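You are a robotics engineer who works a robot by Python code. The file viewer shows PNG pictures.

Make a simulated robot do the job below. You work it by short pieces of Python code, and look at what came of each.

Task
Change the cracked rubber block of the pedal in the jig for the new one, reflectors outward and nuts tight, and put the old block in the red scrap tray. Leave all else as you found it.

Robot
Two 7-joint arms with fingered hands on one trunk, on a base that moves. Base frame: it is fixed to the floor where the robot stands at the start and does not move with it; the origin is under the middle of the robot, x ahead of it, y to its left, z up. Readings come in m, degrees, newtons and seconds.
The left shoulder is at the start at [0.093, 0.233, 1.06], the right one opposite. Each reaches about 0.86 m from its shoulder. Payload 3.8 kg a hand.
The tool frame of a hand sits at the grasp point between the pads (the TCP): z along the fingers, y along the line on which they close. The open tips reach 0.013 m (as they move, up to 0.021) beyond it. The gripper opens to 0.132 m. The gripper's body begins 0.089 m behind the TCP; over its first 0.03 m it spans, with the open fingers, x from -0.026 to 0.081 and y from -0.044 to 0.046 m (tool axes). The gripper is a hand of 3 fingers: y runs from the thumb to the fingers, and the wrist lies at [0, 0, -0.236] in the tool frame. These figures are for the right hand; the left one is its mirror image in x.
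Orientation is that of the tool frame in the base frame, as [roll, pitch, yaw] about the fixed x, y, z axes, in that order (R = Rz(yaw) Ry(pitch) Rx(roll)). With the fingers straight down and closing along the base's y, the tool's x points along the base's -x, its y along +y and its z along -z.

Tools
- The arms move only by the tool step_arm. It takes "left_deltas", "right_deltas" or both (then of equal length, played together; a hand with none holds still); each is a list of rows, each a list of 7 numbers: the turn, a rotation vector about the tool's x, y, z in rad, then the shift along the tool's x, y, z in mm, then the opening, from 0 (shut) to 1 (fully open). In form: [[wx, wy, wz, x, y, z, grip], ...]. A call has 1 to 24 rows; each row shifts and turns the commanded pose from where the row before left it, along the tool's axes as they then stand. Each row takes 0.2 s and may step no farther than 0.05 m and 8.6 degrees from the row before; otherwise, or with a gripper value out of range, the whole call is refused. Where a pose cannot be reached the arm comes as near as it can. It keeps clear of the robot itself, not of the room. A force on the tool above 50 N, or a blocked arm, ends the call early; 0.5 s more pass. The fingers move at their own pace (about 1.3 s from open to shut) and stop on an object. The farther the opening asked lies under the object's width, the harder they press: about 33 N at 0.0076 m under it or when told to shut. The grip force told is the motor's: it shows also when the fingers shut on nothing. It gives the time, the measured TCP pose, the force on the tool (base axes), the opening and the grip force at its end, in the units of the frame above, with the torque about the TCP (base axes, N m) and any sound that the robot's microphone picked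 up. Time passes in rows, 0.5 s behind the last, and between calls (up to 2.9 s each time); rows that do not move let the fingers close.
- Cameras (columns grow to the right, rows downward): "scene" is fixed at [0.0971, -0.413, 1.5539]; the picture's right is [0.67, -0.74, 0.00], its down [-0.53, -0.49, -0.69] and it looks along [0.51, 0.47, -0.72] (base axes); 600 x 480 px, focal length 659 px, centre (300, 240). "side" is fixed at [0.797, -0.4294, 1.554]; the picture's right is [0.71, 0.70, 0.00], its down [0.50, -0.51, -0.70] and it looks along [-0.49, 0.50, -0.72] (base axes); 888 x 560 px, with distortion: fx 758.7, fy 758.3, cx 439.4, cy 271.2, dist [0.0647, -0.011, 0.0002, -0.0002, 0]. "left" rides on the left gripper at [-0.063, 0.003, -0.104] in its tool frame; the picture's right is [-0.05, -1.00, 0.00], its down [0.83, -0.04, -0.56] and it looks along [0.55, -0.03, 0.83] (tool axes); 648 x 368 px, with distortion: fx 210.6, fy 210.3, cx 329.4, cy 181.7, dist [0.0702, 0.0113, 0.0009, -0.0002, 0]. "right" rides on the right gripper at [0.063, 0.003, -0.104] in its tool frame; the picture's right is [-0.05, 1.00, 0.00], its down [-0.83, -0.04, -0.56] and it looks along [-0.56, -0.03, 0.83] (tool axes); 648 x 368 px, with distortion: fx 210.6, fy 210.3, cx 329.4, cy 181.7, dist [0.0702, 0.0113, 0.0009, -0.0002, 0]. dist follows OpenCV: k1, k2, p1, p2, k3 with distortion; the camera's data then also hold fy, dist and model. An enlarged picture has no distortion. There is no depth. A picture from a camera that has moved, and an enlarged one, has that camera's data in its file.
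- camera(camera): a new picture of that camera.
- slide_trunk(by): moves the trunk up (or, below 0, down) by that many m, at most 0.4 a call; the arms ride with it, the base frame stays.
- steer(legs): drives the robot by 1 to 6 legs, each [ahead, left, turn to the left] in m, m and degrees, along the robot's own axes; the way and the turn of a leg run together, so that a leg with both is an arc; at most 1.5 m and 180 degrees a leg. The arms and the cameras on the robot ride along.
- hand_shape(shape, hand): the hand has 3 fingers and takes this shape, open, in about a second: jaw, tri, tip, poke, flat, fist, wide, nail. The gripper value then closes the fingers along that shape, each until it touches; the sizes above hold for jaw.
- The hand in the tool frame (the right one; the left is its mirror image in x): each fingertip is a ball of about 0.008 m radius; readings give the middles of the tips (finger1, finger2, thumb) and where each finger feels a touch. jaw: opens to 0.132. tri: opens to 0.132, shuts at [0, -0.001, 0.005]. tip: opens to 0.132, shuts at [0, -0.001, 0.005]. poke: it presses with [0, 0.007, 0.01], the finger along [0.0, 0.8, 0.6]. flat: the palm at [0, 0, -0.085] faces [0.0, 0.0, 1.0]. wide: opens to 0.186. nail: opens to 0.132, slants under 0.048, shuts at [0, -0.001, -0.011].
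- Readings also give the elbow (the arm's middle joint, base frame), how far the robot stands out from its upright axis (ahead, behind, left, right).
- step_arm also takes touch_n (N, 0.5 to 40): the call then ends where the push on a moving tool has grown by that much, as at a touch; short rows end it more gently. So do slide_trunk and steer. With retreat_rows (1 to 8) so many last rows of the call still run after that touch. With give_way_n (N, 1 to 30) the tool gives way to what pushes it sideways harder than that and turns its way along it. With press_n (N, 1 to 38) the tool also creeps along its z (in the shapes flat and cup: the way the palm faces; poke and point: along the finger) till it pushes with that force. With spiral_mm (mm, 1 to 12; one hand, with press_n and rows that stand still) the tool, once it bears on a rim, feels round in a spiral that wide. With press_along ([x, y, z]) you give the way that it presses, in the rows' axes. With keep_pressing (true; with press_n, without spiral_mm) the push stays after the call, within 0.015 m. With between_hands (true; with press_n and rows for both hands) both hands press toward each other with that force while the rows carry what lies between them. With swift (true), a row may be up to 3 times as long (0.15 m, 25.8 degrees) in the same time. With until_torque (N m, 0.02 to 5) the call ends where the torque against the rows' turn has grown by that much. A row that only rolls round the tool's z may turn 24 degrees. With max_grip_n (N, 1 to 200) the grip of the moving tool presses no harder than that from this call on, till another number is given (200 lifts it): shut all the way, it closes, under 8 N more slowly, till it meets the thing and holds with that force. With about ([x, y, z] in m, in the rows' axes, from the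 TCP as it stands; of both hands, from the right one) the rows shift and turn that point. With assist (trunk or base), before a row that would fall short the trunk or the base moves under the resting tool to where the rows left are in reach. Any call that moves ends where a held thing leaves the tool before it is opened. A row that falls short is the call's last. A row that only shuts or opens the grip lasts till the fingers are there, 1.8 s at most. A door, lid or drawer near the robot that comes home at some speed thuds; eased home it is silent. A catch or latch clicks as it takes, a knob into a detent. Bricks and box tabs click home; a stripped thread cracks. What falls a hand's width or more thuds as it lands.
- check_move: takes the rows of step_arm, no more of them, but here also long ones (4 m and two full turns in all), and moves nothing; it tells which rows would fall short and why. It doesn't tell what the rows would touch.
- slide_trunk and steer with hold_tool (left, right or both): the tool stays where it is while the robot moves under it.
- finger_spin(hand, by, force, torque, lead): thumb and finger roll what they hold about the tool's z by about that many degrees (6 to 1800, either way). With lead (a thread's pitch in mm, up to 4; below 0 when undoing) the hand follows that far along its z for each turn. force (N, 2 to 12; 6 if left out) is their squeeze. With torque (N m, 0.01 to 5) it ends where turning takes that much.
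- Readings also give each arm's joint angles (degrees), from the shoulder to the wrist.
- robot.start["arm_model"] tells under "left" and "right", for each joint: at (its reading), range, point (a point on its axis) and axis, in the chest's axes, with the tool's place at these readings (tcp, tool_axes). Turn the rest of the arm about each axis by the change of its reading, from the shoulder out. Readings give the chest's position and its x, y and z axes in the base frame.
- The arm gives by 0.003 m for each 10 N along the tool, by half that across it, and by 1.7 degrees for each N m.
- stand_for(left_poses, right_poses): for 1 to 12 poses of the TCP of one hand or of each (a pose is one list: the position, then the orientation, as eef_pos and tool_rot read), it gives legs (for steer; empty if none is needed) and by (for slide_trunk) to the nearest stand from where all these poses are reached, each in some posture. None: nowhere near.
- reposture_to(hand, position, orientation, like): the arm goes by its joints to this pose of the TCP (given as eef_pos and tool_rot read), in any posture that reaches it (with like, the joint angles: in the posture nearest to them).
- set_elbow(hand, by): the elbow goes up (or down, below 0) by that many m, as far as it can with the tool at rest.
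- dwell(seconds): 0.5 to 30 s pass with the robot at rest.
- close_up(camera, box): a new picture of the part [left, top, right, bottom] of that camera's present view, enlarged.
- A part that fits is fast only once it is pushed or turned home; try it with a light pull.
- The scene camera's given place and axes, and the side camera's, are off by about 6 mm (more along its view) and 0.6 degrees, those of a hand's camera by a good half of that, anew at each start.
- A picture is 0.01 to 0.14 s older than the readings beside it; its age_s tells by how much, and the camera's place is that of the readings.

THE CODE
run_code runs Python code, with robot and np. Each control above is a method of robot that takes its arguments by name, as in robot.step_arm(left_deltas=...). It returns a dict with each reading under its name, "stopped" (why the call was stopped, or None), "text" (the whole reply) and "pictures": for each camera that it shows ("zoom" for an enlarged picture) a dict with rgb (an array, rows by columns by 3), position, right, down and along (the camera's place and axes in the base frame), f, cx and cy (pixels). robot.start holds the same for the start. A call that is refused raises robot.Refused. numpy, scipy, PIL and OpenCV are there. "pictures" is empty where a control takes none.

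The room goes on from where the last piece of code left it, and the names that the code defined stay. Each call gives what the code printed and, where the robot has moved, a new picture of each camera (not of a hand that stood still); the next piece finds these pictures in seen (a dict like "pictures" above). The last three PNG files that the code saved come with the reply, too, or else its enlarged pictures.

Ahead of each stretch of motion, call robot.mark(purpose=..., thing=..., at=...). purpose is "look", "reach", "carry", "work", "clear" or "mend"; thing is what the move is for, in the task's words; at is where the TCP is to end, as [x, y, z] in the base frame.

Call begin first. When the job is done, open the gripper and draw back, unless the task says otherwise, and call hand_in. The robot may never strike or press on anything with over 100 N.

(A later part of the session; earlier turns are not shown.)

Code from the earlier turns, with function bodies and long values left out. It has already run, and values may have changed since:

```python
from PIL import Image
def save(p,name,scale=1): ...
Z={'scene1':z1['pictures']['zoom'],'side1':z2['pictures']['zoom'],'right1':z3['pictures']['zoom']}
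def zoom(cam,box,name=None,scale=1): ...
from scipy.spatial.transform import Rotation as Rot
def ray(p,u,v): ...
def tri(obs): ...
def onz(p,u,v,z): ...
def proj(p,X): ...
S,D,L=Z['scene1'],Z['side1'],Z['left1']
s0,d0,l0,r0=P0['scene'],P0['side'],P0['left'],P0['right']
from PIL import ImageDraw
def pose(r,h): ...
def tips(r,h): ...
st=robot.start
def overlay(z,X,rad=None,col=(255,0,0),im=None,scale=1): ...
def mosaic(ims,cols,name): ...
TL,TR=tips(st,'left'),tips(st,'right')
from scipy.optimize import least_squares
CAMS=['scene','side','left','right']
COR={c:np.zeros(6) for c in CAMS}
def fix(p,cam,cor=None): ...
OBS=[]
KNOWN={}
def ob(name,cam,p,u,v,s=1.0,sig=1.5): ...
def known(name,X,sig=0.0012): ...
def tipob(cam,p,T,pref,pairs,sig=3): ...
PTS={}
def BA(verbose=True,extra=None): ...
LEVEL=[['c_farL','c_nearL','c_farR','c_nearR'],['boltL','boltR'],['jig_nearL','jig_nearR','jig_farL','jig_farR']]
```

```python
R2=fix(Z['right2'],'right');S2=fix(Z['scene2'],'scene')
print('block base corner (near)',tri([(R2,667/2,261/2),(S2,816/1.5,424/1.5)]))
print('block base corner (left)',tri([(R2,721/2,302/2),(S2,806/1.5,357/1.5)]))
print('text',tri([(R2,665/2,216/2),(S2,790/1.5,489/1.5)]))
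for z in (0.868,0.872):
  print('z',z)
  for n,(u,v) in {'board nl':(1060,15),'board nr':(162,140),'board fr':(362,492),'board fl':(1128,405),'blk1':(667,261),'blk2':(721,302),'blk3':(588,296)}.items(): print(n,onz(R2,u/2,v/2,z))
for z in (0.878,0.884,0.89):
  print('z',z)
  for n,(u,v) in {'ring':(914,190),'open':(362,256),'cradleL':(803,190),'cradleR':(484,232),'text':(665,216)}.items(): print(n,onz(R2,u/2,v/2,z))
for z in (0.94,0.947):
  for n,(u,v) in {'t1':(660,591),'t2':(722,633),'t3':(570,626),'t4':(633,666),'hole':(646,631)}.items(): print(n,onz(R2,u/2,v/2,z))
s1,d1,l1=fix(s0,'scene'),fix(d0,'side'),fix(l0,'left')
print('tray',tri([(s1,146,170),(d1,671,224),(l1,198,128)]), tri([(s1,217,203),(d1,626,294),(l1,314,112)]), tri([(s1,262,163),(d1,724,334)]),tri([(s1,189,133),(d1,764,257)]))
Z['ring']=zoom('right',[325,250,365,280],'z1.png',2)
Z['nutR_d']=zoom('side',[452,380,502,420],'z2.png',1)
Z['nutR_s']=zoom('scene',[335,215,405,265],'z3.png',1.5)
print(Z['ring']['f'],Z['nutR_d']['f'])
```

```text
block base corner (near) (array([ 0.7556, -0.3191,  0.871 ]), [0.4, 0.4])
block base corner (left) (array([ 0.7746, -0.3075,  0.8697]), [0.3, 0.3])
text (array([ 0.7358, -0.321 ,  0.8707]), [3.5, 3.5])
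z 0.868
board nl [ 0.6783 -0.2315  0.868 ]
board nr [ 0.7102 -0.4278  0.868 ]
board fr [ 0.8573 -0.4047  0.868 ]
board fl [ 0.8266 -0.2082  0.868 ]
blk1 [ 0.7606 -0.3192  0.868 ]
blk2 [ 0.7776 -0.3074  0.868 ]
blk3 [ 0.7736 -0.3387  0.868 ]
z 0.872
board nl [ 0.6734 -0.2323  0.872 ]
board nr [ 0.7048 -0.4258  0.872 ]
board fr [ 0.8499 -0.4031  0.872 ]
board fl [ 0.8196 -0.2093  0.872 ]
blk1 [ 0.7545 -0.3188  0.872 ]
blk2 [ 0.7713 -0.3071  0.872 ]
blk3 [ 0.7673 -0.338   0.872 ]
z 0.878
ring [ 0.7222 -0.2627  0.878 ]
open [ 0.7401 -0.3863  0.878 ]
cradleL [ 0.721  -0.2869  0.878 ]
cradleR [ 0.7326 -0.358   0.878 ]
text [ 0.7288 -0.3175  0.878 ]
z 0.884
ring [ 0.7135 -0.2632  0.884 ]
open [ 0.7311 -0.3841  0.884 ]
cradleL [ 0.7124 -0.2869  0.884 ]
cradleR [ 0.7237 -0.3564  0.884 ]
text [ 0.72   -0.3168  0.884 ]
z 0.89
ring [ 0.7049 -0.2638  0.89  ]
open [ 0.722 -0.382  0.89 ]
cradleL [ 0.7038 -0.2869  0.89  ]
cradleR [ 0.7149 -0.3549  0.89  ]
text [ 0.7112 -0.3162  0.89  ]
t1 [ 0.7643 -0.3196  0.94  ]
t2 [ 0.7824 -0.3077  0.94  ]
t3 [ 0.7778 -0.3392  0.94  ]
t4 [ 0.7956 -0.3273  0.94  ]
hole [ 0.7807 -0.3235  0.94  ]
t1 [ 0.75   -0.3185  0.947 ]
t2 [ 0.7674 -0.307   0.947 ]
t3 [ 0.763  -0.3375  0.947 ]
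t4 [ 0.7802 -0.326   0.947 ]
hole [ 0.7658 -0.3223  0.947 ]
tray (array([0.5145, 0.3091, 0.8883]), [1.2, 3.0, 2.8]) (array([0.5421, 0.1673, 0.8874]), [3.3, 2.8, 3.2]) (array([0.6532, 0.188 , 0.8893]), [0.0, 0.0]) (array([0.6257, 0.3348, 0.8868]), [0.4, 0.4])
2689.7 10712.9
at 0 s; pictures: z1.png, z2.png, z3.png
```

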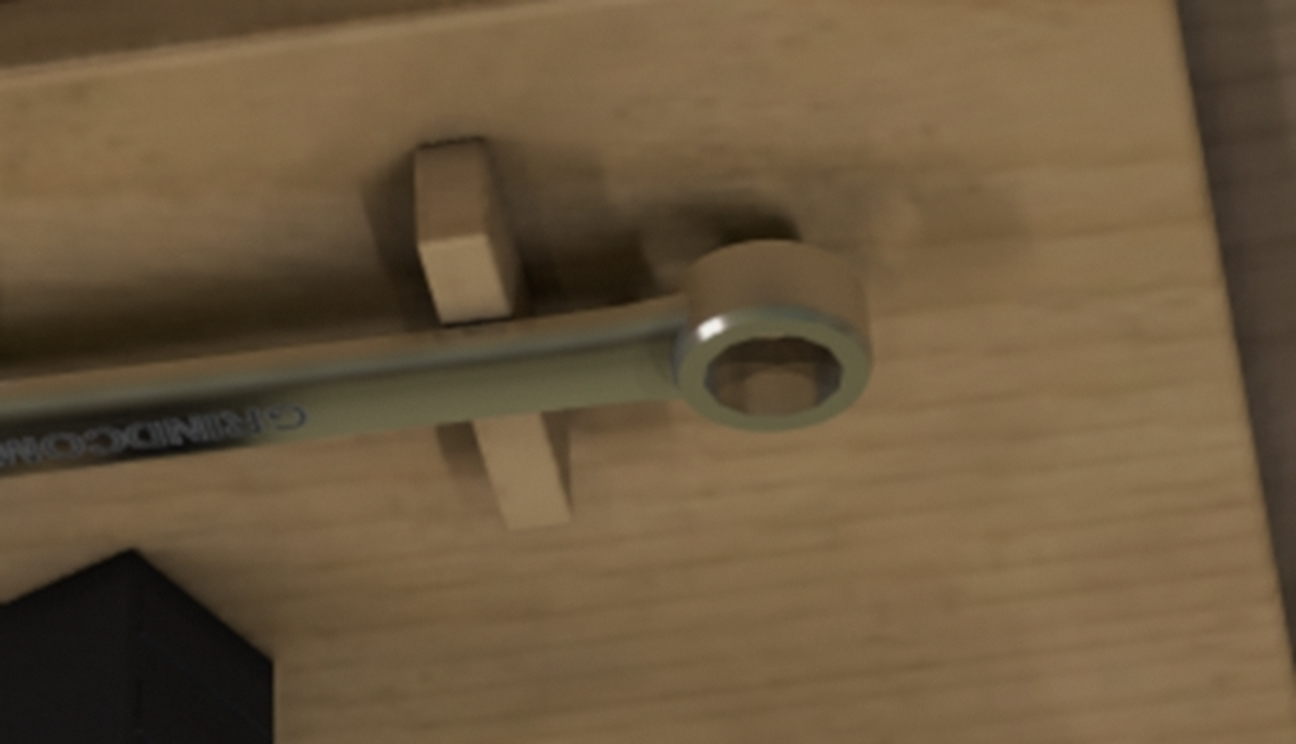

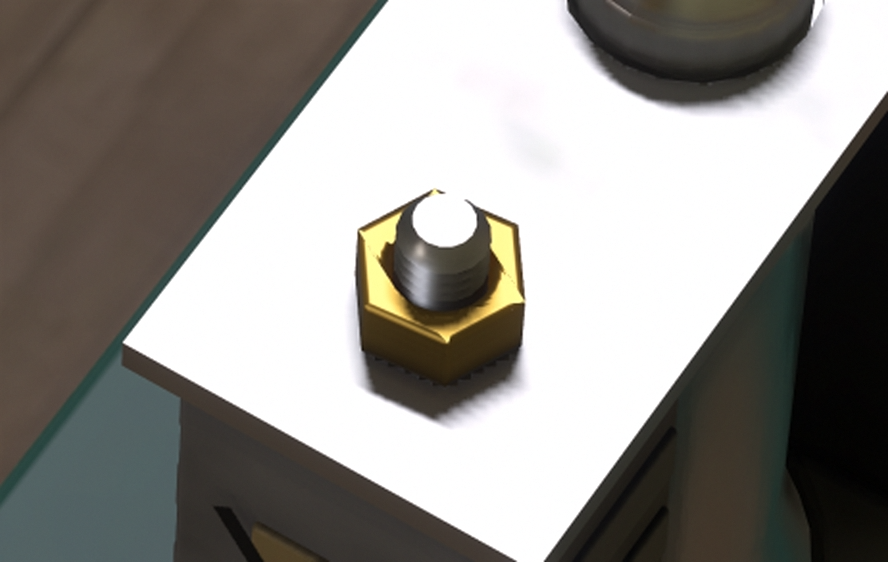

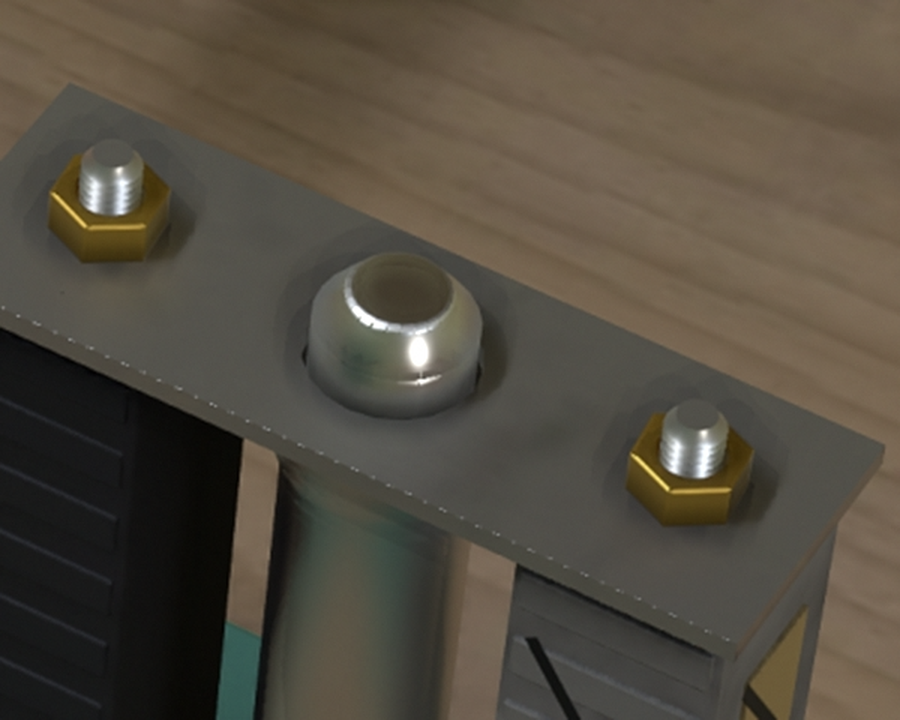

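```python
def Rdown(yaw): return Rot.from_euler('xyz',[180,0,yaw],degrees=True).as_matrix()
def eul(R): return list(Rot.from_matrix(R).as_euler('xyz',degrees=True))
def P6(p,R): return [float(x) for x in list(p)+eul(R)]
rp={'spanner':P6([0.722,-0.33,0.887],Rdown(-82)),'spanner_up':P6([0.722,-0.33,1.0],Rdown(-82)),
'block':P6([0.772,-0.323,0.935],Rdown(-143)),'block_up':P6([0.772,-0.323,1.03],Rdown(-143)),
'nutR':P6([0.49,-0.14,0.997],Rdown(-170)),'nutL':P6([0.48,-0.08,0.997],Rdown(-170)),'over':P6([0.559,-0.126,1.08],Rdown(-170)),
'tray':P6([0.59,0.22,0.93],Rdown(-150))}
lp={'nutR':P6([0.559,-0.126,1.0],Rdown(100)),'nutR2':P6([0.559,-0.126,1.0],Rdown(-80)),'table':P6([0.55,0.03,0.87],Rdown(100)),'tray':P6([0.59,0.25,0.93],Rdown(100))}
for k,v in rp.items():
    r=robot.stand_for(right_poses=[v]);print('R',k,r['text'])
for k,v in lp.items():
    r=robot.stand_for(left_poses=[v]);print('L',k,r['text'])
r=robot.stand_for(right_poses=list(rp.values()),left_poses=[lp['nutR'],lp['table']]);print(r)
r=robot.stand_for(right_poses=list(rp.values())[:-1],left_poses=[lp['nutR'],lp['table'],lp['tray']]);print(r)
```

```text
R spanner legs: [[0.225, 0.0, 0.0]]
by: 0.0
R spanner_up legs: [[0.225, 0.0, 0.0]]
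by: 0.0
R block legs: [[0.225, -0.075, 0.0]]
by: 0.0
R block_up legs: [[0.225, 0.0, 0.0], [0.0, 0.0, 15.0]]
by: 0.0
R nutR legs: []
by: 0.0
R nutL legs: []
by: 0.0
R over legs: [[0.075, 0.0, 0.0]]
by: 0.1
R tray legs: [[0.075, 0.15, 0.0], [0.0, 0.0, 15.0]]
by: 0.0
L nutR legs: [[0.075, -0.15, 0.0]]
by: 0.0
L nutR2 legs: [[0.075, -0.15, 0.0]]
by: 0.0
L table legs: []
by: 0.0
L tray legs: [[0.075, 0.0, 0.0]]
by: 0.0
{'stopped': None, 'text': 'legs: [[0.225, 0.0, 0.0]]\nby: 0.0', 'legs': [[0.225, 0.0, 0.0]], 'by': 0.0, 'pictures': {}}
{'stopped': None, 'text': 'legs: [[0.225, -0.075, 0.0], [0.0, 0.0, 15.0]]\nby: 0.0', 'legs': [[0.225, -0.075, 0.0], [0.0, 0.0, 15.0]], 'by': 0.0, 'pictures': {}}
at 0 s; pictures: scene, side
```

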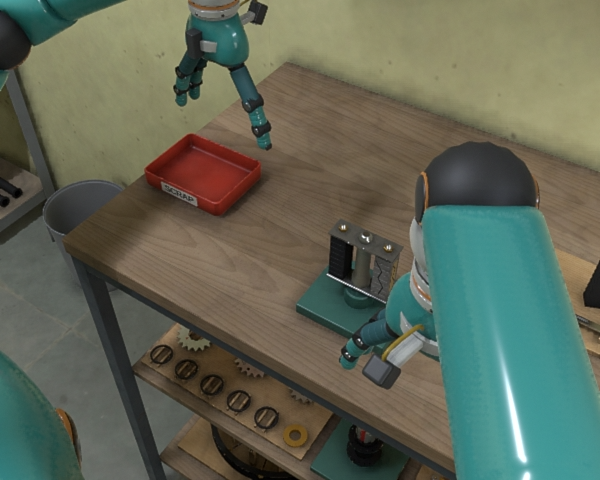

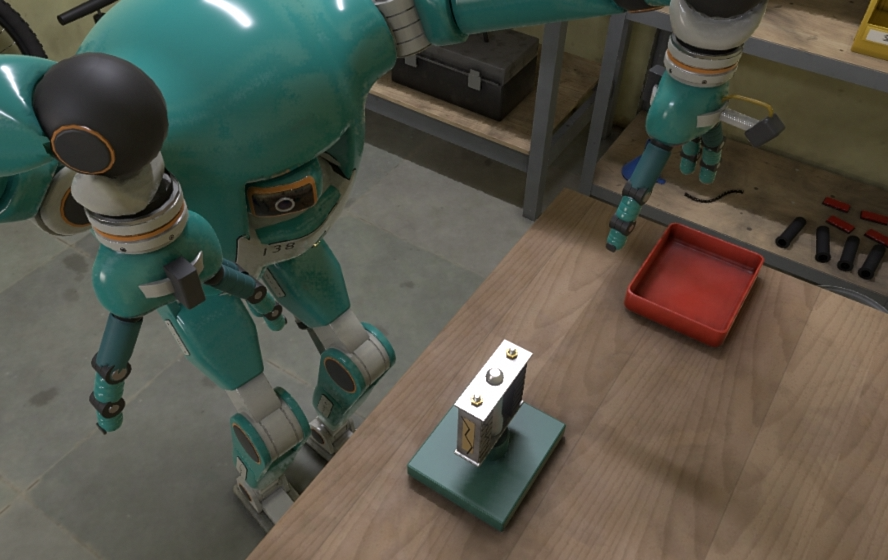

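```python
AM=robot.start['arm_model']
def fk(h,q,full=False):
    m=AM[h];R=np.eye(3);t=np.zeros(3);pts=[];axs=[]
    for i in range(7):
        a=np.array(m['axis'][i]);p=np.array(m['point'][i])
        pts.append(R@p+t);axs.append(R@a)
        Ri=Rot.from_rotvec(a/np.linalg.norm(a)*np.radians(q[i]-m['at'][i])).as_matrix()
        t=t+R@(p-Ri@p);R=R@Ri
    T=np.array(m['tool_axes']).T
    if full: return R@np.array(m['tcp'])+t,R@T,np.array(pts),np.array(axs)
    return R@np.array(m['tcp'])+t,R@T
def chest(r): return np.array(r['chest position']),np.array(r['chest axes']).T
cp,cR=chest(st)
for h in('left','right'):
    p,R=fk(h,st[h+'_joint angles']);print(cp+cR@p,eul(cR@R))
def ik(h,p,R,q0,ch,w=0.002):
    cp,cR=ch;pt=cR.T@(np.array(p)-cp);Rt=cR.T@R
    lo,hi=np.array(AM[h]['range']).T
    def f(q):
        a,B=fk(h,q);return np.concatenate([(a-pt)*1000,Rot.from_matrix(B@Rt.T).as_rotvec()*200,(q-q0)*w])
    q0=np.array(q0,float)
    s=least_squares(f,np.clip(q0,lo+2.1,hi-2.1),bounds=(lo+2,hi-2))
    return s.x,np.linalg.norm(s.fun[:6])
print('belly',tri([(d1,285,205),(l1,399,312)]))
print('toeL',tri([(d1,355,432),(l1,331,198)]))
print('edge',[onz(d1,u,v,0.86) for u,v in[(566,188),(400,380),(250,557)]])
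for b in [(0.18,-0.05,10),(0.2,-0.075,10),(0.2,-0.1,5),(0.21,-0.1,0),(0.22,-0.1,10)]:
    Rb=Rot.from_euler('z',b[2],degrees=True).as_matrix();ch=(Rb@cp+[b[0],b[1],0],Rb@cR)
    print(b)
    for h,d in(('right',rp),('left',lp)):
        for k,v in d.items():
            q,e=ik(h,v[:3],Rot.from_euler('xyz',v[3:],degrees=True).as_matrix(),st[h+'_joint angles'],ch)
            print('  ',h,k,np.round(q),round(e,1))
```

```text
[0.5558 0.152  1.048 ] [np.float64(-179.98393366631953), np.float64(0.03785415560751618), np.float64(-179.9352510360573)]
[ 0.3898 -0.2873  1.0484] [np.float64(179.9623312879987), np.float64(0.010150307533958795), np.float64(-179.9638418310281)]
belly (array([ 0.1469, -0.0273,  0.9186]), [8.7, 8.7])
toeL (array([0.0859, 0.0701, 0.3507]), [85.9, 85.9])
edge [array([0.3537, 0.3004, 0.86  ]), array([ 0.4234, -0.0937,  0.86  ]), array([ 0.4663, -0.3263,  0.86  ])]
(0.18, -0.05, 10)
   right spanner [ -14.  131.   35.   98.  120.  -72. -151.] 0.0
   right spanner_up [  -3.  132.   39.   90.  125.  -89. -154.] 0.0
   right block [ -16.  141.   36.   81.  130.  -77. -100.] 0.0
   right block_up [ -10.  144.   38.   71.  133.  -90. -103.] 0.0
   right nutR [ 15. 145.  51. 131. 144. -73. -21.] 0.0
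   right nutL [-19. 145.  90. 128. 132. -80.  -2.] 18.2
   right over [ -7. 145.  77. 107. 137. -95. -23.] 0.0
   right tray [-44. 145.  90. 125. 104. -40. -26.] 232.7
   left nutR [135.  18. -59.  87. -76. 106. -78.] 0.0
   left nutR2 [149.  24. -79.  87. -60.  90.  96.] 0.0
   left table [114.  44. -65. 120. -84.  97. -78.] 0.0
   left tray [ 108.   79.  -56.  116.  -76.  101. -115.] 0.0
(0.2, -0.075, 10)
   right spanner [ -12.  132.   36.  104.  120.  -71. -145.] 0.0
   right spanner_up [  -1.  132.   40.   95.  126.  -88. -148.] 0.0
   right block [-13. 141.  36.  88. 129. -75. -94.] 0.0
   right block_up [ -7. 143.  39.  78. 133. -89. -97.] 0.0
   right nutR [ -2. 145.  74. 131. 139. -77.  -8.] 0.0
   right nutL [-17. 145.  90. 131. 133. -75.   0.] 35.5
   right over [-16. 145.  90. 110. 135. -96. -15.] 10.9
   right tray [-43. 145.  90. 126. 104. -37. -23.] 251.5
   left nutR [133.  22. -58.  95. -74. 106. -73.] 0.0
   left nutR2 [151.  29. -80.  96. -58.  87.  98.] 0.0
   left table [112.  48. -63. 126. -83.  97. -77.] 0.0
   left tray [ 108.   86.  -57.  119.  -74.   99. -118.] 0.0
(0.2, -0.1, 5)
   right spanner [ -21.  143.   45.   99.  124.  -68. -146.] 0.0
   right spanner_up [ -11.  143.   48.   90.  130.  -85. -149.] 0.0
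   right block [-36. 145.  69.  81. 118. -84. -88.] 0.0
   right block_up [ -39.  145.   90.   73.  112. -102.  -87.] 5.5
   right nutR [-19. 145.  90. 129. 132. -78.  -6.] 28.5
   right nutL [-18. 145.  90. 131. 132. -68.  -5.] 67.9
   right over [-16. 145.  90. 112. 134. -87. -18.] 46.5
   right tray [-43. 145.  90. 129. 102. -32. -25.] 297.9
   left nutR [130.  31. -56. 104. -72. 107. -69.] 0.0
   left nutR2 [150.  39. -81. 105. -57.  86. 101.] 0.0
   left table [109.  59. -61. 133. -81.  96. -76.] 0.0
   left tray [ 111.  100.  -66.  122.  -71.   94. -124.] 0.0
(0.21, -0.1, 0)
   right spanner [ -35.  145.   65.   95.  117.  -75. -143.] 0.0
   right spanner_up [ -27.  145.   72.   86.  121.  -91. -145.] 0.0
   right block [-49. 145.  90.  85. 108. -87. -84.] 19.4
   right block_up [-38. 145.  90.  79. 113. -95. -86.] 28.3
   right nutR [-18. 145.  90. 130. 133. -73. -10.] 44.5
   right nutL [-17. 145.  90. 132. 133. -64.  -8.] 83.8
   right over [-15. 145.  90. 114. 135. -81. -21.] 64.4
   right tray [-41. 145.  90. 132. 103. -30. -26.] 322.5
   left nutR [128.  36. -55. 110. -70. 107. -62.] 0.0
   left nutR2 [151.  45. -83. 111. -56.  85. 106.] 0.0
   left table [107.  66. -59. 139. -80.  95. -72.] 0.0
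   left tray [ 118.  111.  -74.  128.  -69.   92. -125.] 0.0
(0.22, -0.1, 10)
   right spanner [ -11.  133.   37.  109.  119.  -70. -140.] 0.0
   right spanner_up [   0.  133.   42.  101.  126.  -87. -143.] 0.0
   right block [-11. 141.  37.  94. 129. -74. -89.] 0.0
   right block_up [ -4. 143.  39.  84. 133. -88. -92.] 0.0
   right nutR [-15. 145.  90. 132. 136. -79.   1.] 13.6
   right nutL [-15. 145.  90. 133. 135. -70.   2.] 53.3
   right over [-14. 145.  90. 113. 137. -91. -12.] 25.2
   right tray [-43. 145.  90. 128. 103. -35. -21.] 271.2
   left nutR [132.  26. -56. 103. -72. 106. -69.] 0.0
   left nutR2 [152.  34. -81. 104. -56.  84. 100.] 0.0
   left table [110.  53. -62. 132. -82.  97. -76.] 0.0
   left tray [ 109.   93.  -60.  122.  -72.   96. -123.] 0.0
at 0 s; pictures: none, as the robot has not moved
```

```python
def ikc(h,p,R,q0,ch,w=0.02):
    # IK with preference for mid-range joints
    cp_,cR_=ch;pt=cR_.T@(np.array(p)-cp_);Rt=cR_.T@R
    lo,hi=np.array(AM[h]['range']).T;mid=(lo+hi)/2;half=(hi-lo)/2
    def f(q):
        a,B=fk(h,q);return np.concatenate([(a-pt)*1000,Rot.from_matrix(B@Rt.T).as_rotvec()*200,((q-mid)/half)**5*0.5])
    s=least_squares(f,np.clip(q0,lo+2.1,hi-2.1),bounds=(lo+2,hi-2))
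    q=s.x
    return q,np.linalg.norm(s.fun[:6]),np.min(np.minimum(q-lo,hi-q)),cp_+cR_@fk(h,q,True)[2][3]
qRn=np.array([129.5,56.7,63.3,77.9,77,-113,35.2])
print(fk('right',qRn)[0],fk('left',st['left_joint angles'])[0])
for b in [(0.17,-0.05,0),(0.19,-0.06,10),(0.19,-0.1,0),(0.2,-0.1,10)]:
    Rb=Rot.from_euler('z',b[2],degrees=True).as_matrix();ch=(Rb@cp+[b[0],b[1],0],Rb@cR)
    print(b)
    for h,d,q0 in(('right',rp,qRn),('left',lp,st['left_joint angles'])):
        for k,v in d.items():
            q,e,m,el=ikc(h,v[:3],Rot.from_euler('xyz',v[3:],degrees=True).as_matrix(),q0,ch)
            print('  ',h,k,np.round(q),round(e,1),round(m),np.round(el,2))
```

```text
[ 0.0705 -0.4545  0.5176] [0.4451 0.1517 0.2458]
(0.17, -0.05, 0)
   right spanner [ 122.   78.  -87.   95.  104.  -87. -146.] 0.0 26 [ 0.48 -0.51  1.13]
   right spanner_up [ 138.   77.  -91.   86.  112.  -97. -149.] 0.0 18 [ 0.48 -0.49  1.19]
   right block [132.  70. -95.  77. 110. -90. -93.] 0.0 25 [ 0.51 -0.47  1.16]
   right block_up [ 144.   66. -100.   67.  115.  -99.  -98.] 0.0 16 [ 0.5  -0.44  1.21]
   right nutR [140.  65. -70. 130. 124. -92.  -2.] 0.0 14 [ 0.51 -0.44  1.21]
   right nutL [141.  53. -69. 125. 122. -91.   6.] 0.0 19 [ 0.54 -0.37  1.21]
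   right over [ 149.   61.  -76.  107.  127. -101.  -17.] 0.0 14 [ 0.5  -0.41  1.24]
   right tray [145.  -8. -81.  36. 111. -93. -45.] 0.0 15 [ 0.49 -0.06  1.14]
   left nutR [145.  35. -78.  96. -62.  91. -77.] 0.0 24 [0.55 0.17 1.22]
   left nutR2 [145.  35. -78.  96. -62.  91. 103.] 0.0 24 [0.55 0.17 1.22]
   left table [129.  60. -85. 128. -77.  80. -76.] 0.0 16 [0.54 0.33 1.15]
   left tray [ 127.   98.  -83.  123.  -71.   91. -118.] 0.0 21 [0.39 0.47 1.15]
(0.19, -0.06, 10)
   right spanner [ 118.   97.  -84.  109.  104.  -86. -140.] 0.0 29 [ 0.5  -0.53  1.14]
   right spanner_up [ 138.   95.  -89.  101.  111. -101. -142.] 0.0 14 [ 0.5  -0.52  1.17]
   right block [130.  89. -93.  94. 107. -91. -85.] 0.0 24 [ 0.53 -0.5   1.16]
   right block_up [ 144.   86.  -96.   85.  112. -102.  -88.] 0.0 13 [ 0.53 -0.48  1.19]
   right nutR [137.  73. -62. 139. 129. -93.  11.] 0.0 5 [ 0.57 -0.42  1.2 ]
   right nutL [140.  59. -64. 133. 126. -91.  18.] 0.0 11 [ 0.6  -0.35  1.21]
   right over [ 149.   72.  -72.  117.  131. -102.   -6.] 0.0 13 [ 0.56 -0.41  1.23]
   right tray [141.   8. -82.  59. 110. -90. -30.] 0.0 25 [ 0.56 -0.08  1.16]
   left nutR [146.  25. -75.  91. -63.  92. -81.] 0.0 23 [0.53 0.17 1.21]
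   left nutR2 [147.  25. -75.  91. -63.  91.  99.] 0.0 23 [0.53 0.17 1.22]
   left table [131.  50. -85. 123. -76.  79. -80.] 0.0 21 [0.52 0.32 1.15]
   left tray [ 131.   86.  -87.  118.  -70.   88. -120.] 0.0 26 [0.38 0.46 1.16]
(0.19, -0.1, 0)
   right spanner [ 125.   75.  -88.  100.  104.  -85. -136.] 0.0 30 [ 0.51 -0.55  1.14]
   right spanner_up [ 139.   74.  -90.   93.  113.  -96. -140.] 0.0 19 [ 0.5  -0.53  1.19]
   right block [133.  68. -94.  84. 110. -89. -84.] 0.0 26 [ 0.54 -0.51  1.17]
   right block_up [144.  65. -97.  75. 116. -98. -88.] 0.0 17 [ 0.53 -0.48  1.21]
   right nutR [141.  54. -67. 127. 123. -91.   7.] 0.0 17 [ 0.55 -0.43  1.21]
   right nutL [142.  42. -67. 120. 121. -91.  12.] 0.0 24 [ 0.57 -0.37  1.21]
   right over [ 150.   53.  -73.  105.  127. -100.  -10.] 0.0 15 [ 0.54 -0.42  1.25]
   right tray [150. -21. -90.  15. 123. -92. -53.] 11.2 2 [ 0.45 -0.06  1.12]
   left nutR [144.  44. -76. 107. -61.  91. -74.] 0.0 24 [0.56 0.17 1.22]
   left nutR2 [144.  44. -77. 107. -61.  90. 106.] 0.0 25 [0.56 0.17 1.22]
   left table [127.  71. -84. 136. -77.  80. -78.] 0.0 8 [0.53 0.33 1.15]
   left tray [ 115.  107.  -72.  124.  -70.   92. -126.] 0.0 20 [0.36 0.44 1.15]
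(0.2, -0.1, 10)
   right spanner [ 121.   93.  -86.  112.  104.  -86. -133.] 0.0 29 [ 0.53 -0.56  1.14]
   right spanner_up [ 139.   92.  -88.  104.  113.  -99. -135.] 0.0 16 [ 0.52 -0.55  1.18]
   right block [131.  86. -92.  98. 108. -90. -79.] 0.0 25 [ 0.55 -0.53  1.16]
   right block_up [ 145.   84.  -95.   89.  114. -101.  -82.] 0.0 14 [ 0.55 -0.51  1.2 ]
   right nutR [139.  63. -63. 136. 127. -92.  17.] 0.0 8 [ 0.6  -0.42  1.21]
   right nutL [141.  51. -65. 129. 124. -91.  22.] 0.0 15 [ 0.62 -0.34  1.21]
   right over [ 149.   64.  -71.  114.  131. -101.   -1.] 0.0 14 [ 0.58 -0.41  1.24]
   right tray [143.  -2. -82.  42. 111. -92. -35.] 0.0 21 [ 0.53 -0.07  1.14]
   left nutR [145.  33. -75. 100. -62.  91. -80.] 0.0 24 [0.53 0.17 1.22]
   left nutR2 [145.  33. -75. 100. -62.  91. 100.] 0.0 24 [0.53 0.17 1.22]
   left table [130.  58. -85. 129. -77.  79. -83.] 0.0 15 [0.51 0.32 1.15]
   left tray [ 130.   92.  -86.  118.  -71.   90. -126.] 0.0 25 [0.36 0.44 1.16]
at 0 s; pictures: none, as the robot has not moved
```

```python
Z['l_legs']=zoom('left',[270,180,450,368],'z1.png',1.5)
Z['d_legs']=zoom('side',[150,150,450,560],'z2.png',1.3)
Z['r_shelf']=zoom('right',[200,20,648,200],'z3.png',1.5)
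b=(0.18,-0.05,8);Rb=Rot.from_euler('z',b[2],degrees=True).as_matrix();ch=(Rb@cp+[b[0],b[1],0],Rb@cR)
qa=np.array(st['right_joint angles']);qb,e,m,el=ikc('right',[0.68,-0.33,1.02],Rdown(-90),qRn,ch);print(qb,e,m)
for s in np.linspace(0,1,11):
    p,R,pts,_=fk('right',qa+(qb-qa)*s,True);print(round(s,1),ch[0]+ch[1]@p,np.round(eul(ch[1]@R)),ch[0]+ch[1]@pts[3])
```

```text
[ 140.6575   96.5306  -87.5106  104.4879  113.4671 -103.5063 -132.3502] 0.0012468462727806624 11.493711808819143
0.0 [ 0.606  -0.2803  1.0484] [ 180.    0. -172.] [ 0.4004 -0.4949  1.25  ]
0.1 [ 0.6137 -0.3151  1.0551] [ 179.    3. -169.] [ 0.3826 -0.5153  1.2372]
0.2 [ 0.6193 -0.3432  1.0549] [ 177.    4. -164.] [ 0.3719 -0.5332  1.2196]
0.3 [ 0.6247 -0.3629  1.0488] [ 176.    6. -158.] [ 0.3691 -0.5475  1.1997]
0.4 [ 0.6312 -0.3734  1.0389] [ 174.    7. -151.] [ 0.3738 -0.5573  1.18  ]
0.5 [ 0.639  -0.3753  1.0278] [ 174.    8. -143.] [ 0.385  -0.5623  1.1631]
0.6 [ 0.6478 -0.37    1.018 ] [ 174.    9. -133.] [ 0.4011 -0.5622  1.1513]
0.7 [ 0.6568 -0.3599  1.0112] [ 175.    9. -123.] [ 0.4198 -0.5575  1.146 ]
0.8 [ 0.6655 -0.3479  1.0088] [ 176.    7. -111.] [ 0.4387 -0.5489  1.1483]
0.9 [ 0.6733 -0.3371  1.0115] [ 178.    4. -100.] [ 0.4552 -0.5371  1.1583]
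1.0 [ 0.68 -0.33  1.02] [-180.    0.  -90.] [ 0.4669 -0.5235  1.1753]
at 0 s; pictures: z1.png, z2.png, z3.png
```

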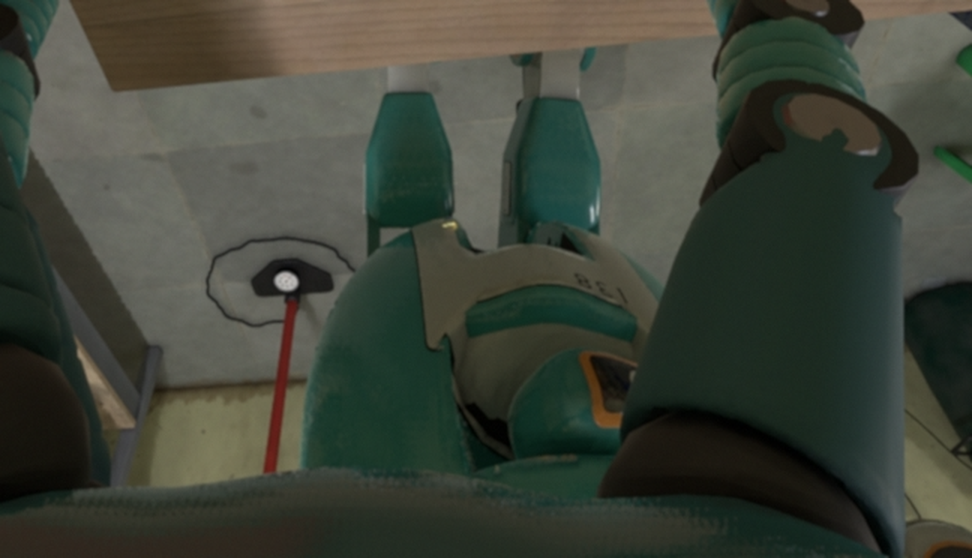

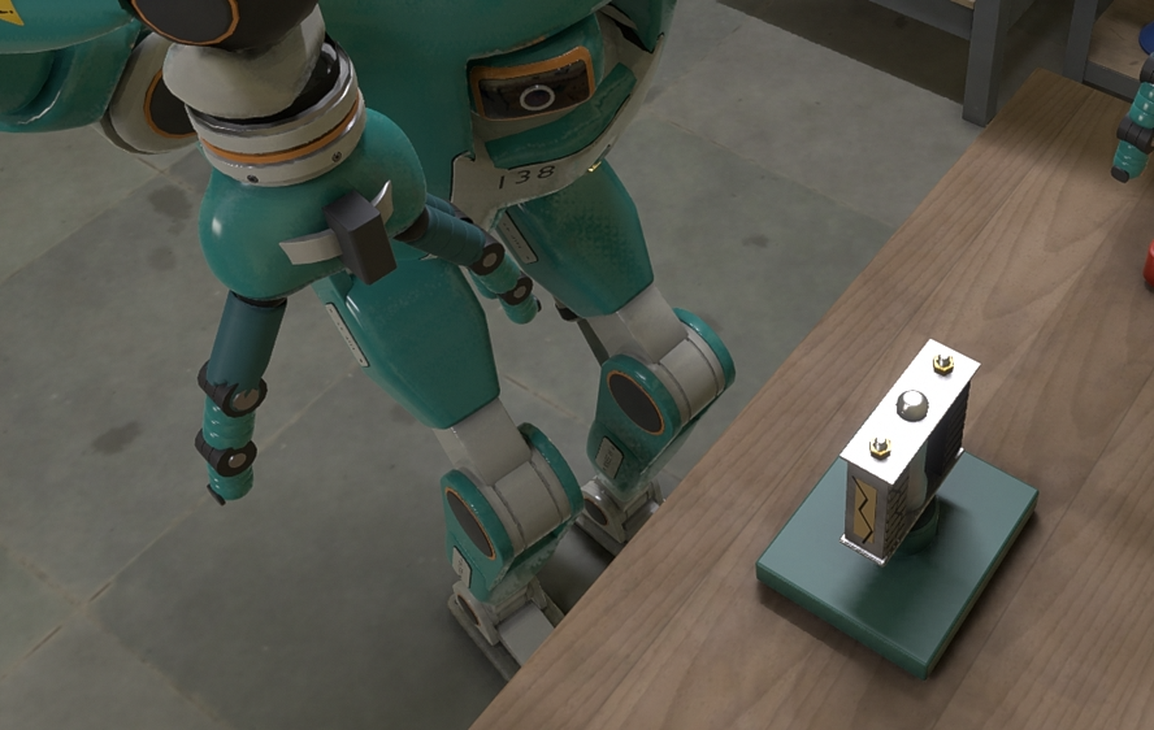

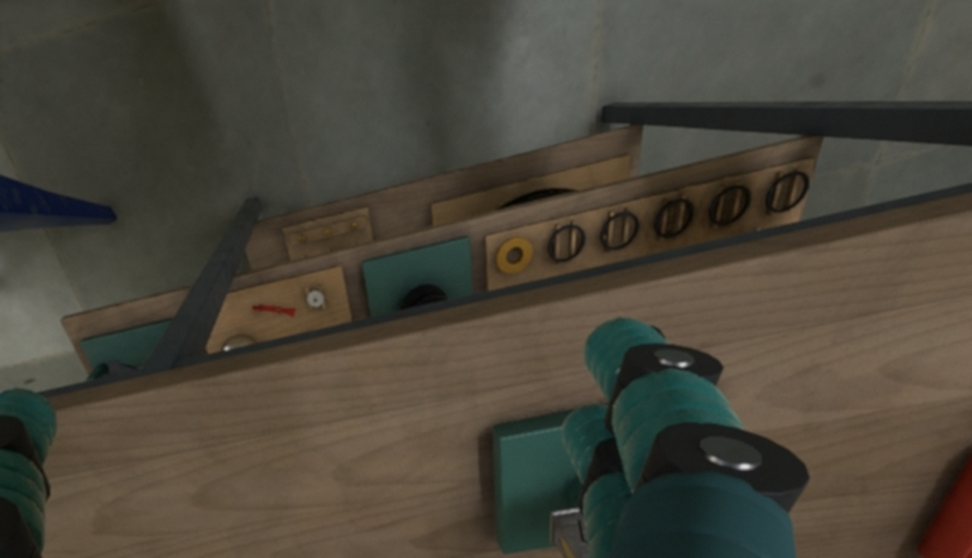

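```python
DL=fix(Z['d_legs'],'side');RS=fix(Z['r_shelf'],'right')
def sym(a,b):
    o1,d1_=ray(DL,a[0]/1.3,a[1]/1.3);o2,d2=ray(DL,b[0]/1.3,b[1]/1.3)
    m=np.array([1,-1,1]);t=np.linalg.lstsq(np.stack([d1_,-d2*m],1),o2*m-o1,rcond=None)[0]
    return o1+d1_*t[0],o2+d2*t[1]
print('knee front',sym((530,520),(690,405)))
print('ankle',sym((510,610),(625,505)))
print('shelf',tri([(RS,514/1.5,256/1.5),(s1,296,436)]),tri([(RS,788/1.5,190/1.5),(s1,161,354)]))
zs=tri([(RS,514/1.5,256/1.5),(s1,296,436)])[0][2]-0.01
print([onz(RS,u/1.5,v/1.5,zs) for u,v in[(822,137),(480,225),(63,318)]])
print('leg',onz(RS,605/1.5,113/1.5,0),onz(RS,253/1.5,200/1.5,0))
```

```text
knee front (array([ 0.1133, -0.1016,  0.3925]), array([0.1212, 0.1015, 0.3878]))
ankle (array([-0.0161, -0.0954,  0.0349]), array([-0.0252,  0.0953,  0.0398]))
shelf (array([ 0.4923, -0.0403,  0.5128]), [0.8, 0.8]) (array([0.4341, 0.2525, 0.5218]), [1.2, 1.2])
[array([0.3845, 0.2797, 0.5028]), array([ 0.457 , -0.0826,  0.5028]), array([ 0.5456, -0.6165,  0.5028])]
leg [0.3696 0.2844 0.    ] [ 0.4869 -0.4003  0.    ]
at 0 s; pictures: none, as the robot has not moved
```

```python
LAST={}
def upd(r,show=True,hands=('left','right')):
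    for k,v in r.items():
        if k not in('pictures','text'): LAST[k]=v
    if show:
        print('t',r.get('t'),'stopped:',r.get('stopped'))
        for h in hands:
            if h+'_eef_pos' in r:
                print(' ',h,r[h+'_eef_pos'],r[h+'_tool_rot'],'F',r[h+'_ft_force'],'M',r[h+'_moment'],'w',r[h+'_gripper_width'],'gf',r[h+'_finger_force'],'q',r[h+'_joint angles'])
        ex=[k for k in r if k not in st and k not in('pictures','text')]
        for k in ex: print('  ',k,r[k])
    return r
upd(st,False)
robot.mark(purpose='reach',thing='spanner',at=[0.722,-0.33,0.887])
r=upd(robot.steer(legs=[[0.17,-0.05,5]]));print(r['text'])
qb,e,m,el=ikc('right',[0.715,-0.325,1.02],Rdown(-82),qRn,chest(r));print(qb,e,m)
if r['stopped'] is None:
    r=upd(robot.reposture_to(hand='right',position=[0.715,-0.325,1.02],orientation=[180,0,-82],like=[float(x) for x in qb]));print(r['text'])
```

```text
t 1.8 stopped: None
  left [0.7081, 0.1594, 1.0466] [180.0, 0.0, -174.8] F [0.3, -0.3, -0.4] M [0.02, 0.0, 0.0] w 0.1317 gf 0.0 q [129.5, 56.7, -63.3, 77.9, -77.0, 113.0, -35.2]
  right [0.5832, -0.2924, 1.0477] [180.0, -0.1, -174.7] F [0.5, 0.2, 0.3] M [0.01, -0.01, -0.01] w 0.132 gf 0.1 q [20.5, 132.0, 33.3, 109.8, 133.7, -92.7, -47.7]
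t: 1.8
left_eef_pos: [0.7081, 0.1594, 1.0466]
left_tool_rot: [180.0, 0.0, -174.8]
left_ft_force: [0.3, -0.3, -0.4]
left_moment: [0.02, 0.0, 0.0]
left_gripper_width: 0.1317
left_finger_force: 0.0
left_shape: jaw
left_fingertips: [[-0.012, 0.0738, 0.0048], [0.012, 0.0741, 0.0057], [-0.0008, -0.0748, 0.0041]]
left_joint angles: [129.5, 56.7, -63.3, 77.9, -77.0, 113.0, -35.2]
left_elbow: [0.5095, 0.346, 1.1587]
right_eef_pos: [0.5832, -0.2924, 1.0477]
right_tool_rot: [180.0, -0.1, -174.7]
right_ft_force: [0.5, 0.2, 0.3]
right_moment: [0.01, -0.01, -0.01]
right_gripper_width: 0.132
right_finger_force: 0.1
right_shape: jaw
right_fingertips: [[0.0115, 0.0735, 0.0043], [-0.0122, 0.0736, 0.0041], [0.0002, -0.0746, 0.0035]]
right_joint angles: [20.5, 132.0, 33.3, 109.8, 133.7, -92.7, -47.7]
right_elbow: [0.3662, -0.4972, 1.25]
trunk travel left (down, up): [-0.35, 0.132]
robot x, y, heading: [0.1695, -0.043, 5.3]
stands out: [0.643, 0.28, 0.43, 0.551]
chest position: [0.2152, -0.0373, 1.0488]
chest axes: [[0.8701, 0.0795, -0.4864], [-0.091, 0.9959, 0.0001], [0.4844, 0.0442, 0.8737]]
[ 141.3731   85.9671  -92.0485   90.6466  112.1064 -101.2278 -147.7354] 0.0013233682541278218 13.7721669895963
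t 6.5 stopped: None
  left [0.7078, 0.1593, 1.0469] [180.0, 0.0, -174.8] F [-1.5, -0.1, -0.2] M [-0.01, 0.01, -0.02] w 0.1317 gf 0.1 q [129.3, 56.7, -63.4, 77.9, -77.0, 112.9, -35.2]
  right [0.7154, -0.3241, 1.0204] [179.8, 0.0, -81.8] F [0.1, -0.7, 0.5] M [0.0, 0.01, -0.02] w 0.132 gf 0.0 q [135.0, 85.6, -83.5, 90.4, 110.1, -103.8, -146.9]
t: 6.5
left_eef_pos: [0.7078, 0.1593, 1.0469]
left_tool_rot: [180.0, 0.0, -174.8]
left_ft_force: [-1.5, -0.1, -0.2]
left_moment: [-0.01, 0.01, -0.02]
left_gripper_width: 0.1317
left_finger_force: 0.1
left_shape: jaw
left_fingertips: [[-0.012, 0.0738, 0.0048], [0.012, 0.0741, 0.0057], [-0.0008, -0.0748, 0.0041]]
left_joint angles: [129.3, 56.7, -63.4, 77.9, -77.0, 112.9, -35.2]
left_elbow: [0.509, 0.3476, 1.1602]
right_eef_pos: [0.7154, -0.3241, 1.0204]
right_tool_rot: [179.8, 0.0, -81.8]
right_ft_force: [0.1, -0.7, 0.5]
right_moment: [0.0, 0.01, -0.02]
right_gripper_width: 0.132
right_finger_force: 0.0
right_shape: jaw
right_fingertips: [[0.0115, 0.0735, 0.0043], [-0.0122, 0.0736, 0.0041], [0.0002, -0.0746, 0.0035]]
right_joint angles: [135.0, 85.6, -83.5, 90.4, 110.1, -103.8, -146.9]
right_elbow: [0.4822, -0.4894, 1.1741]
trunk travel left (down, up): [-0.35, 0.132]
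robot x, y, heading: [0.17, -0.0431, 5.3]
stands out: [0.642, 0.28, 0.43, 0.549]
chest position: [0.2154, -0.0371, 1.0499]
chest axes: [[0.871, 0.0796, -0.4847], [-0.091, 0.9958, 0.0], [0.4827, 0.0441, 0.8747]]
at 6 s; pictures: scene, right, left, side
```

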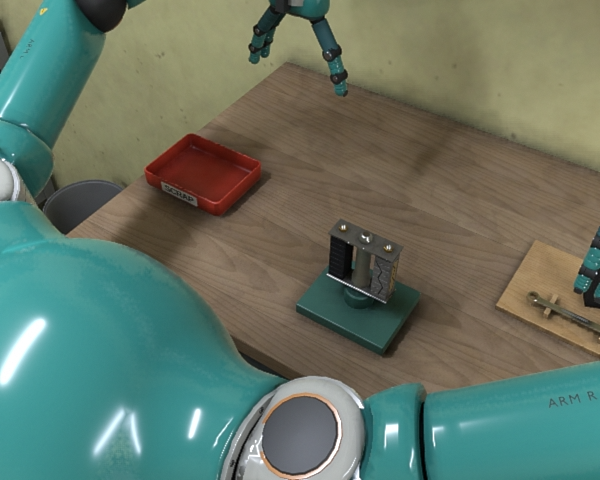

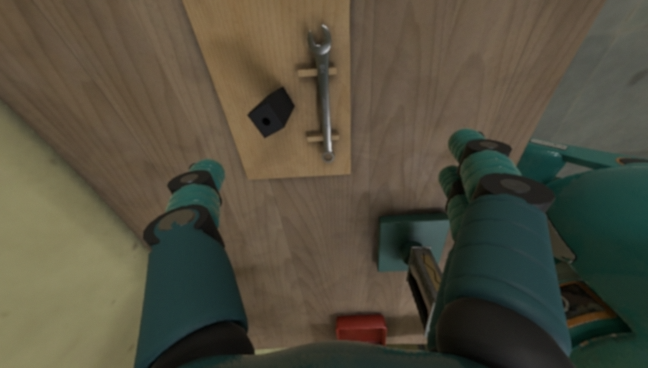

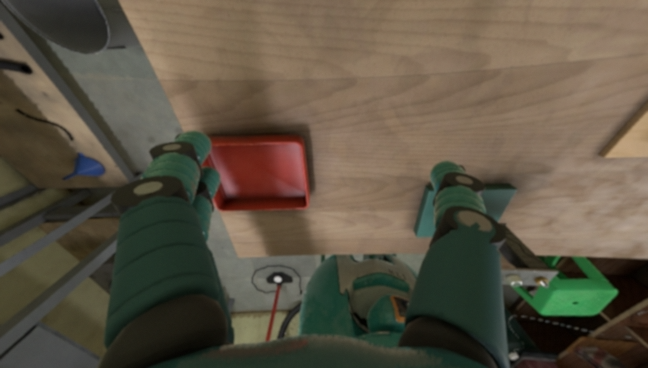

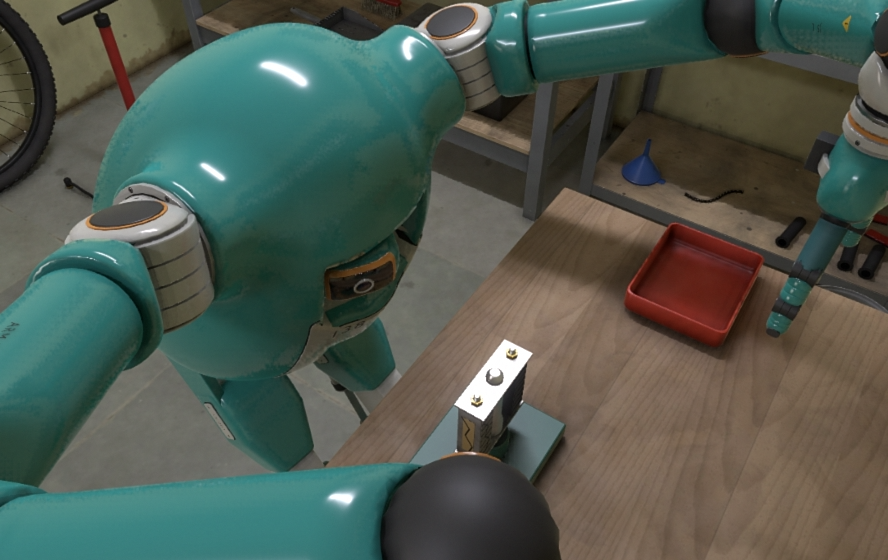

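```python
Z['r3']=zoom('right',[230,10,370,185]);Z['s3']=zoom('scene',[490,230,600,365])
Z['r3a']=zoom('right',[290,15,350,90]);Z['r3b']=zoom('right',[240,80,350,170])
save(Z['r3a'],'z1.png',2);save(Z['r3b'],'z2.png',2);save(Z['s3'],'z3.png',2)
```

```text
at 6 s; pictures: z1.png, z2.png, z3.png
```

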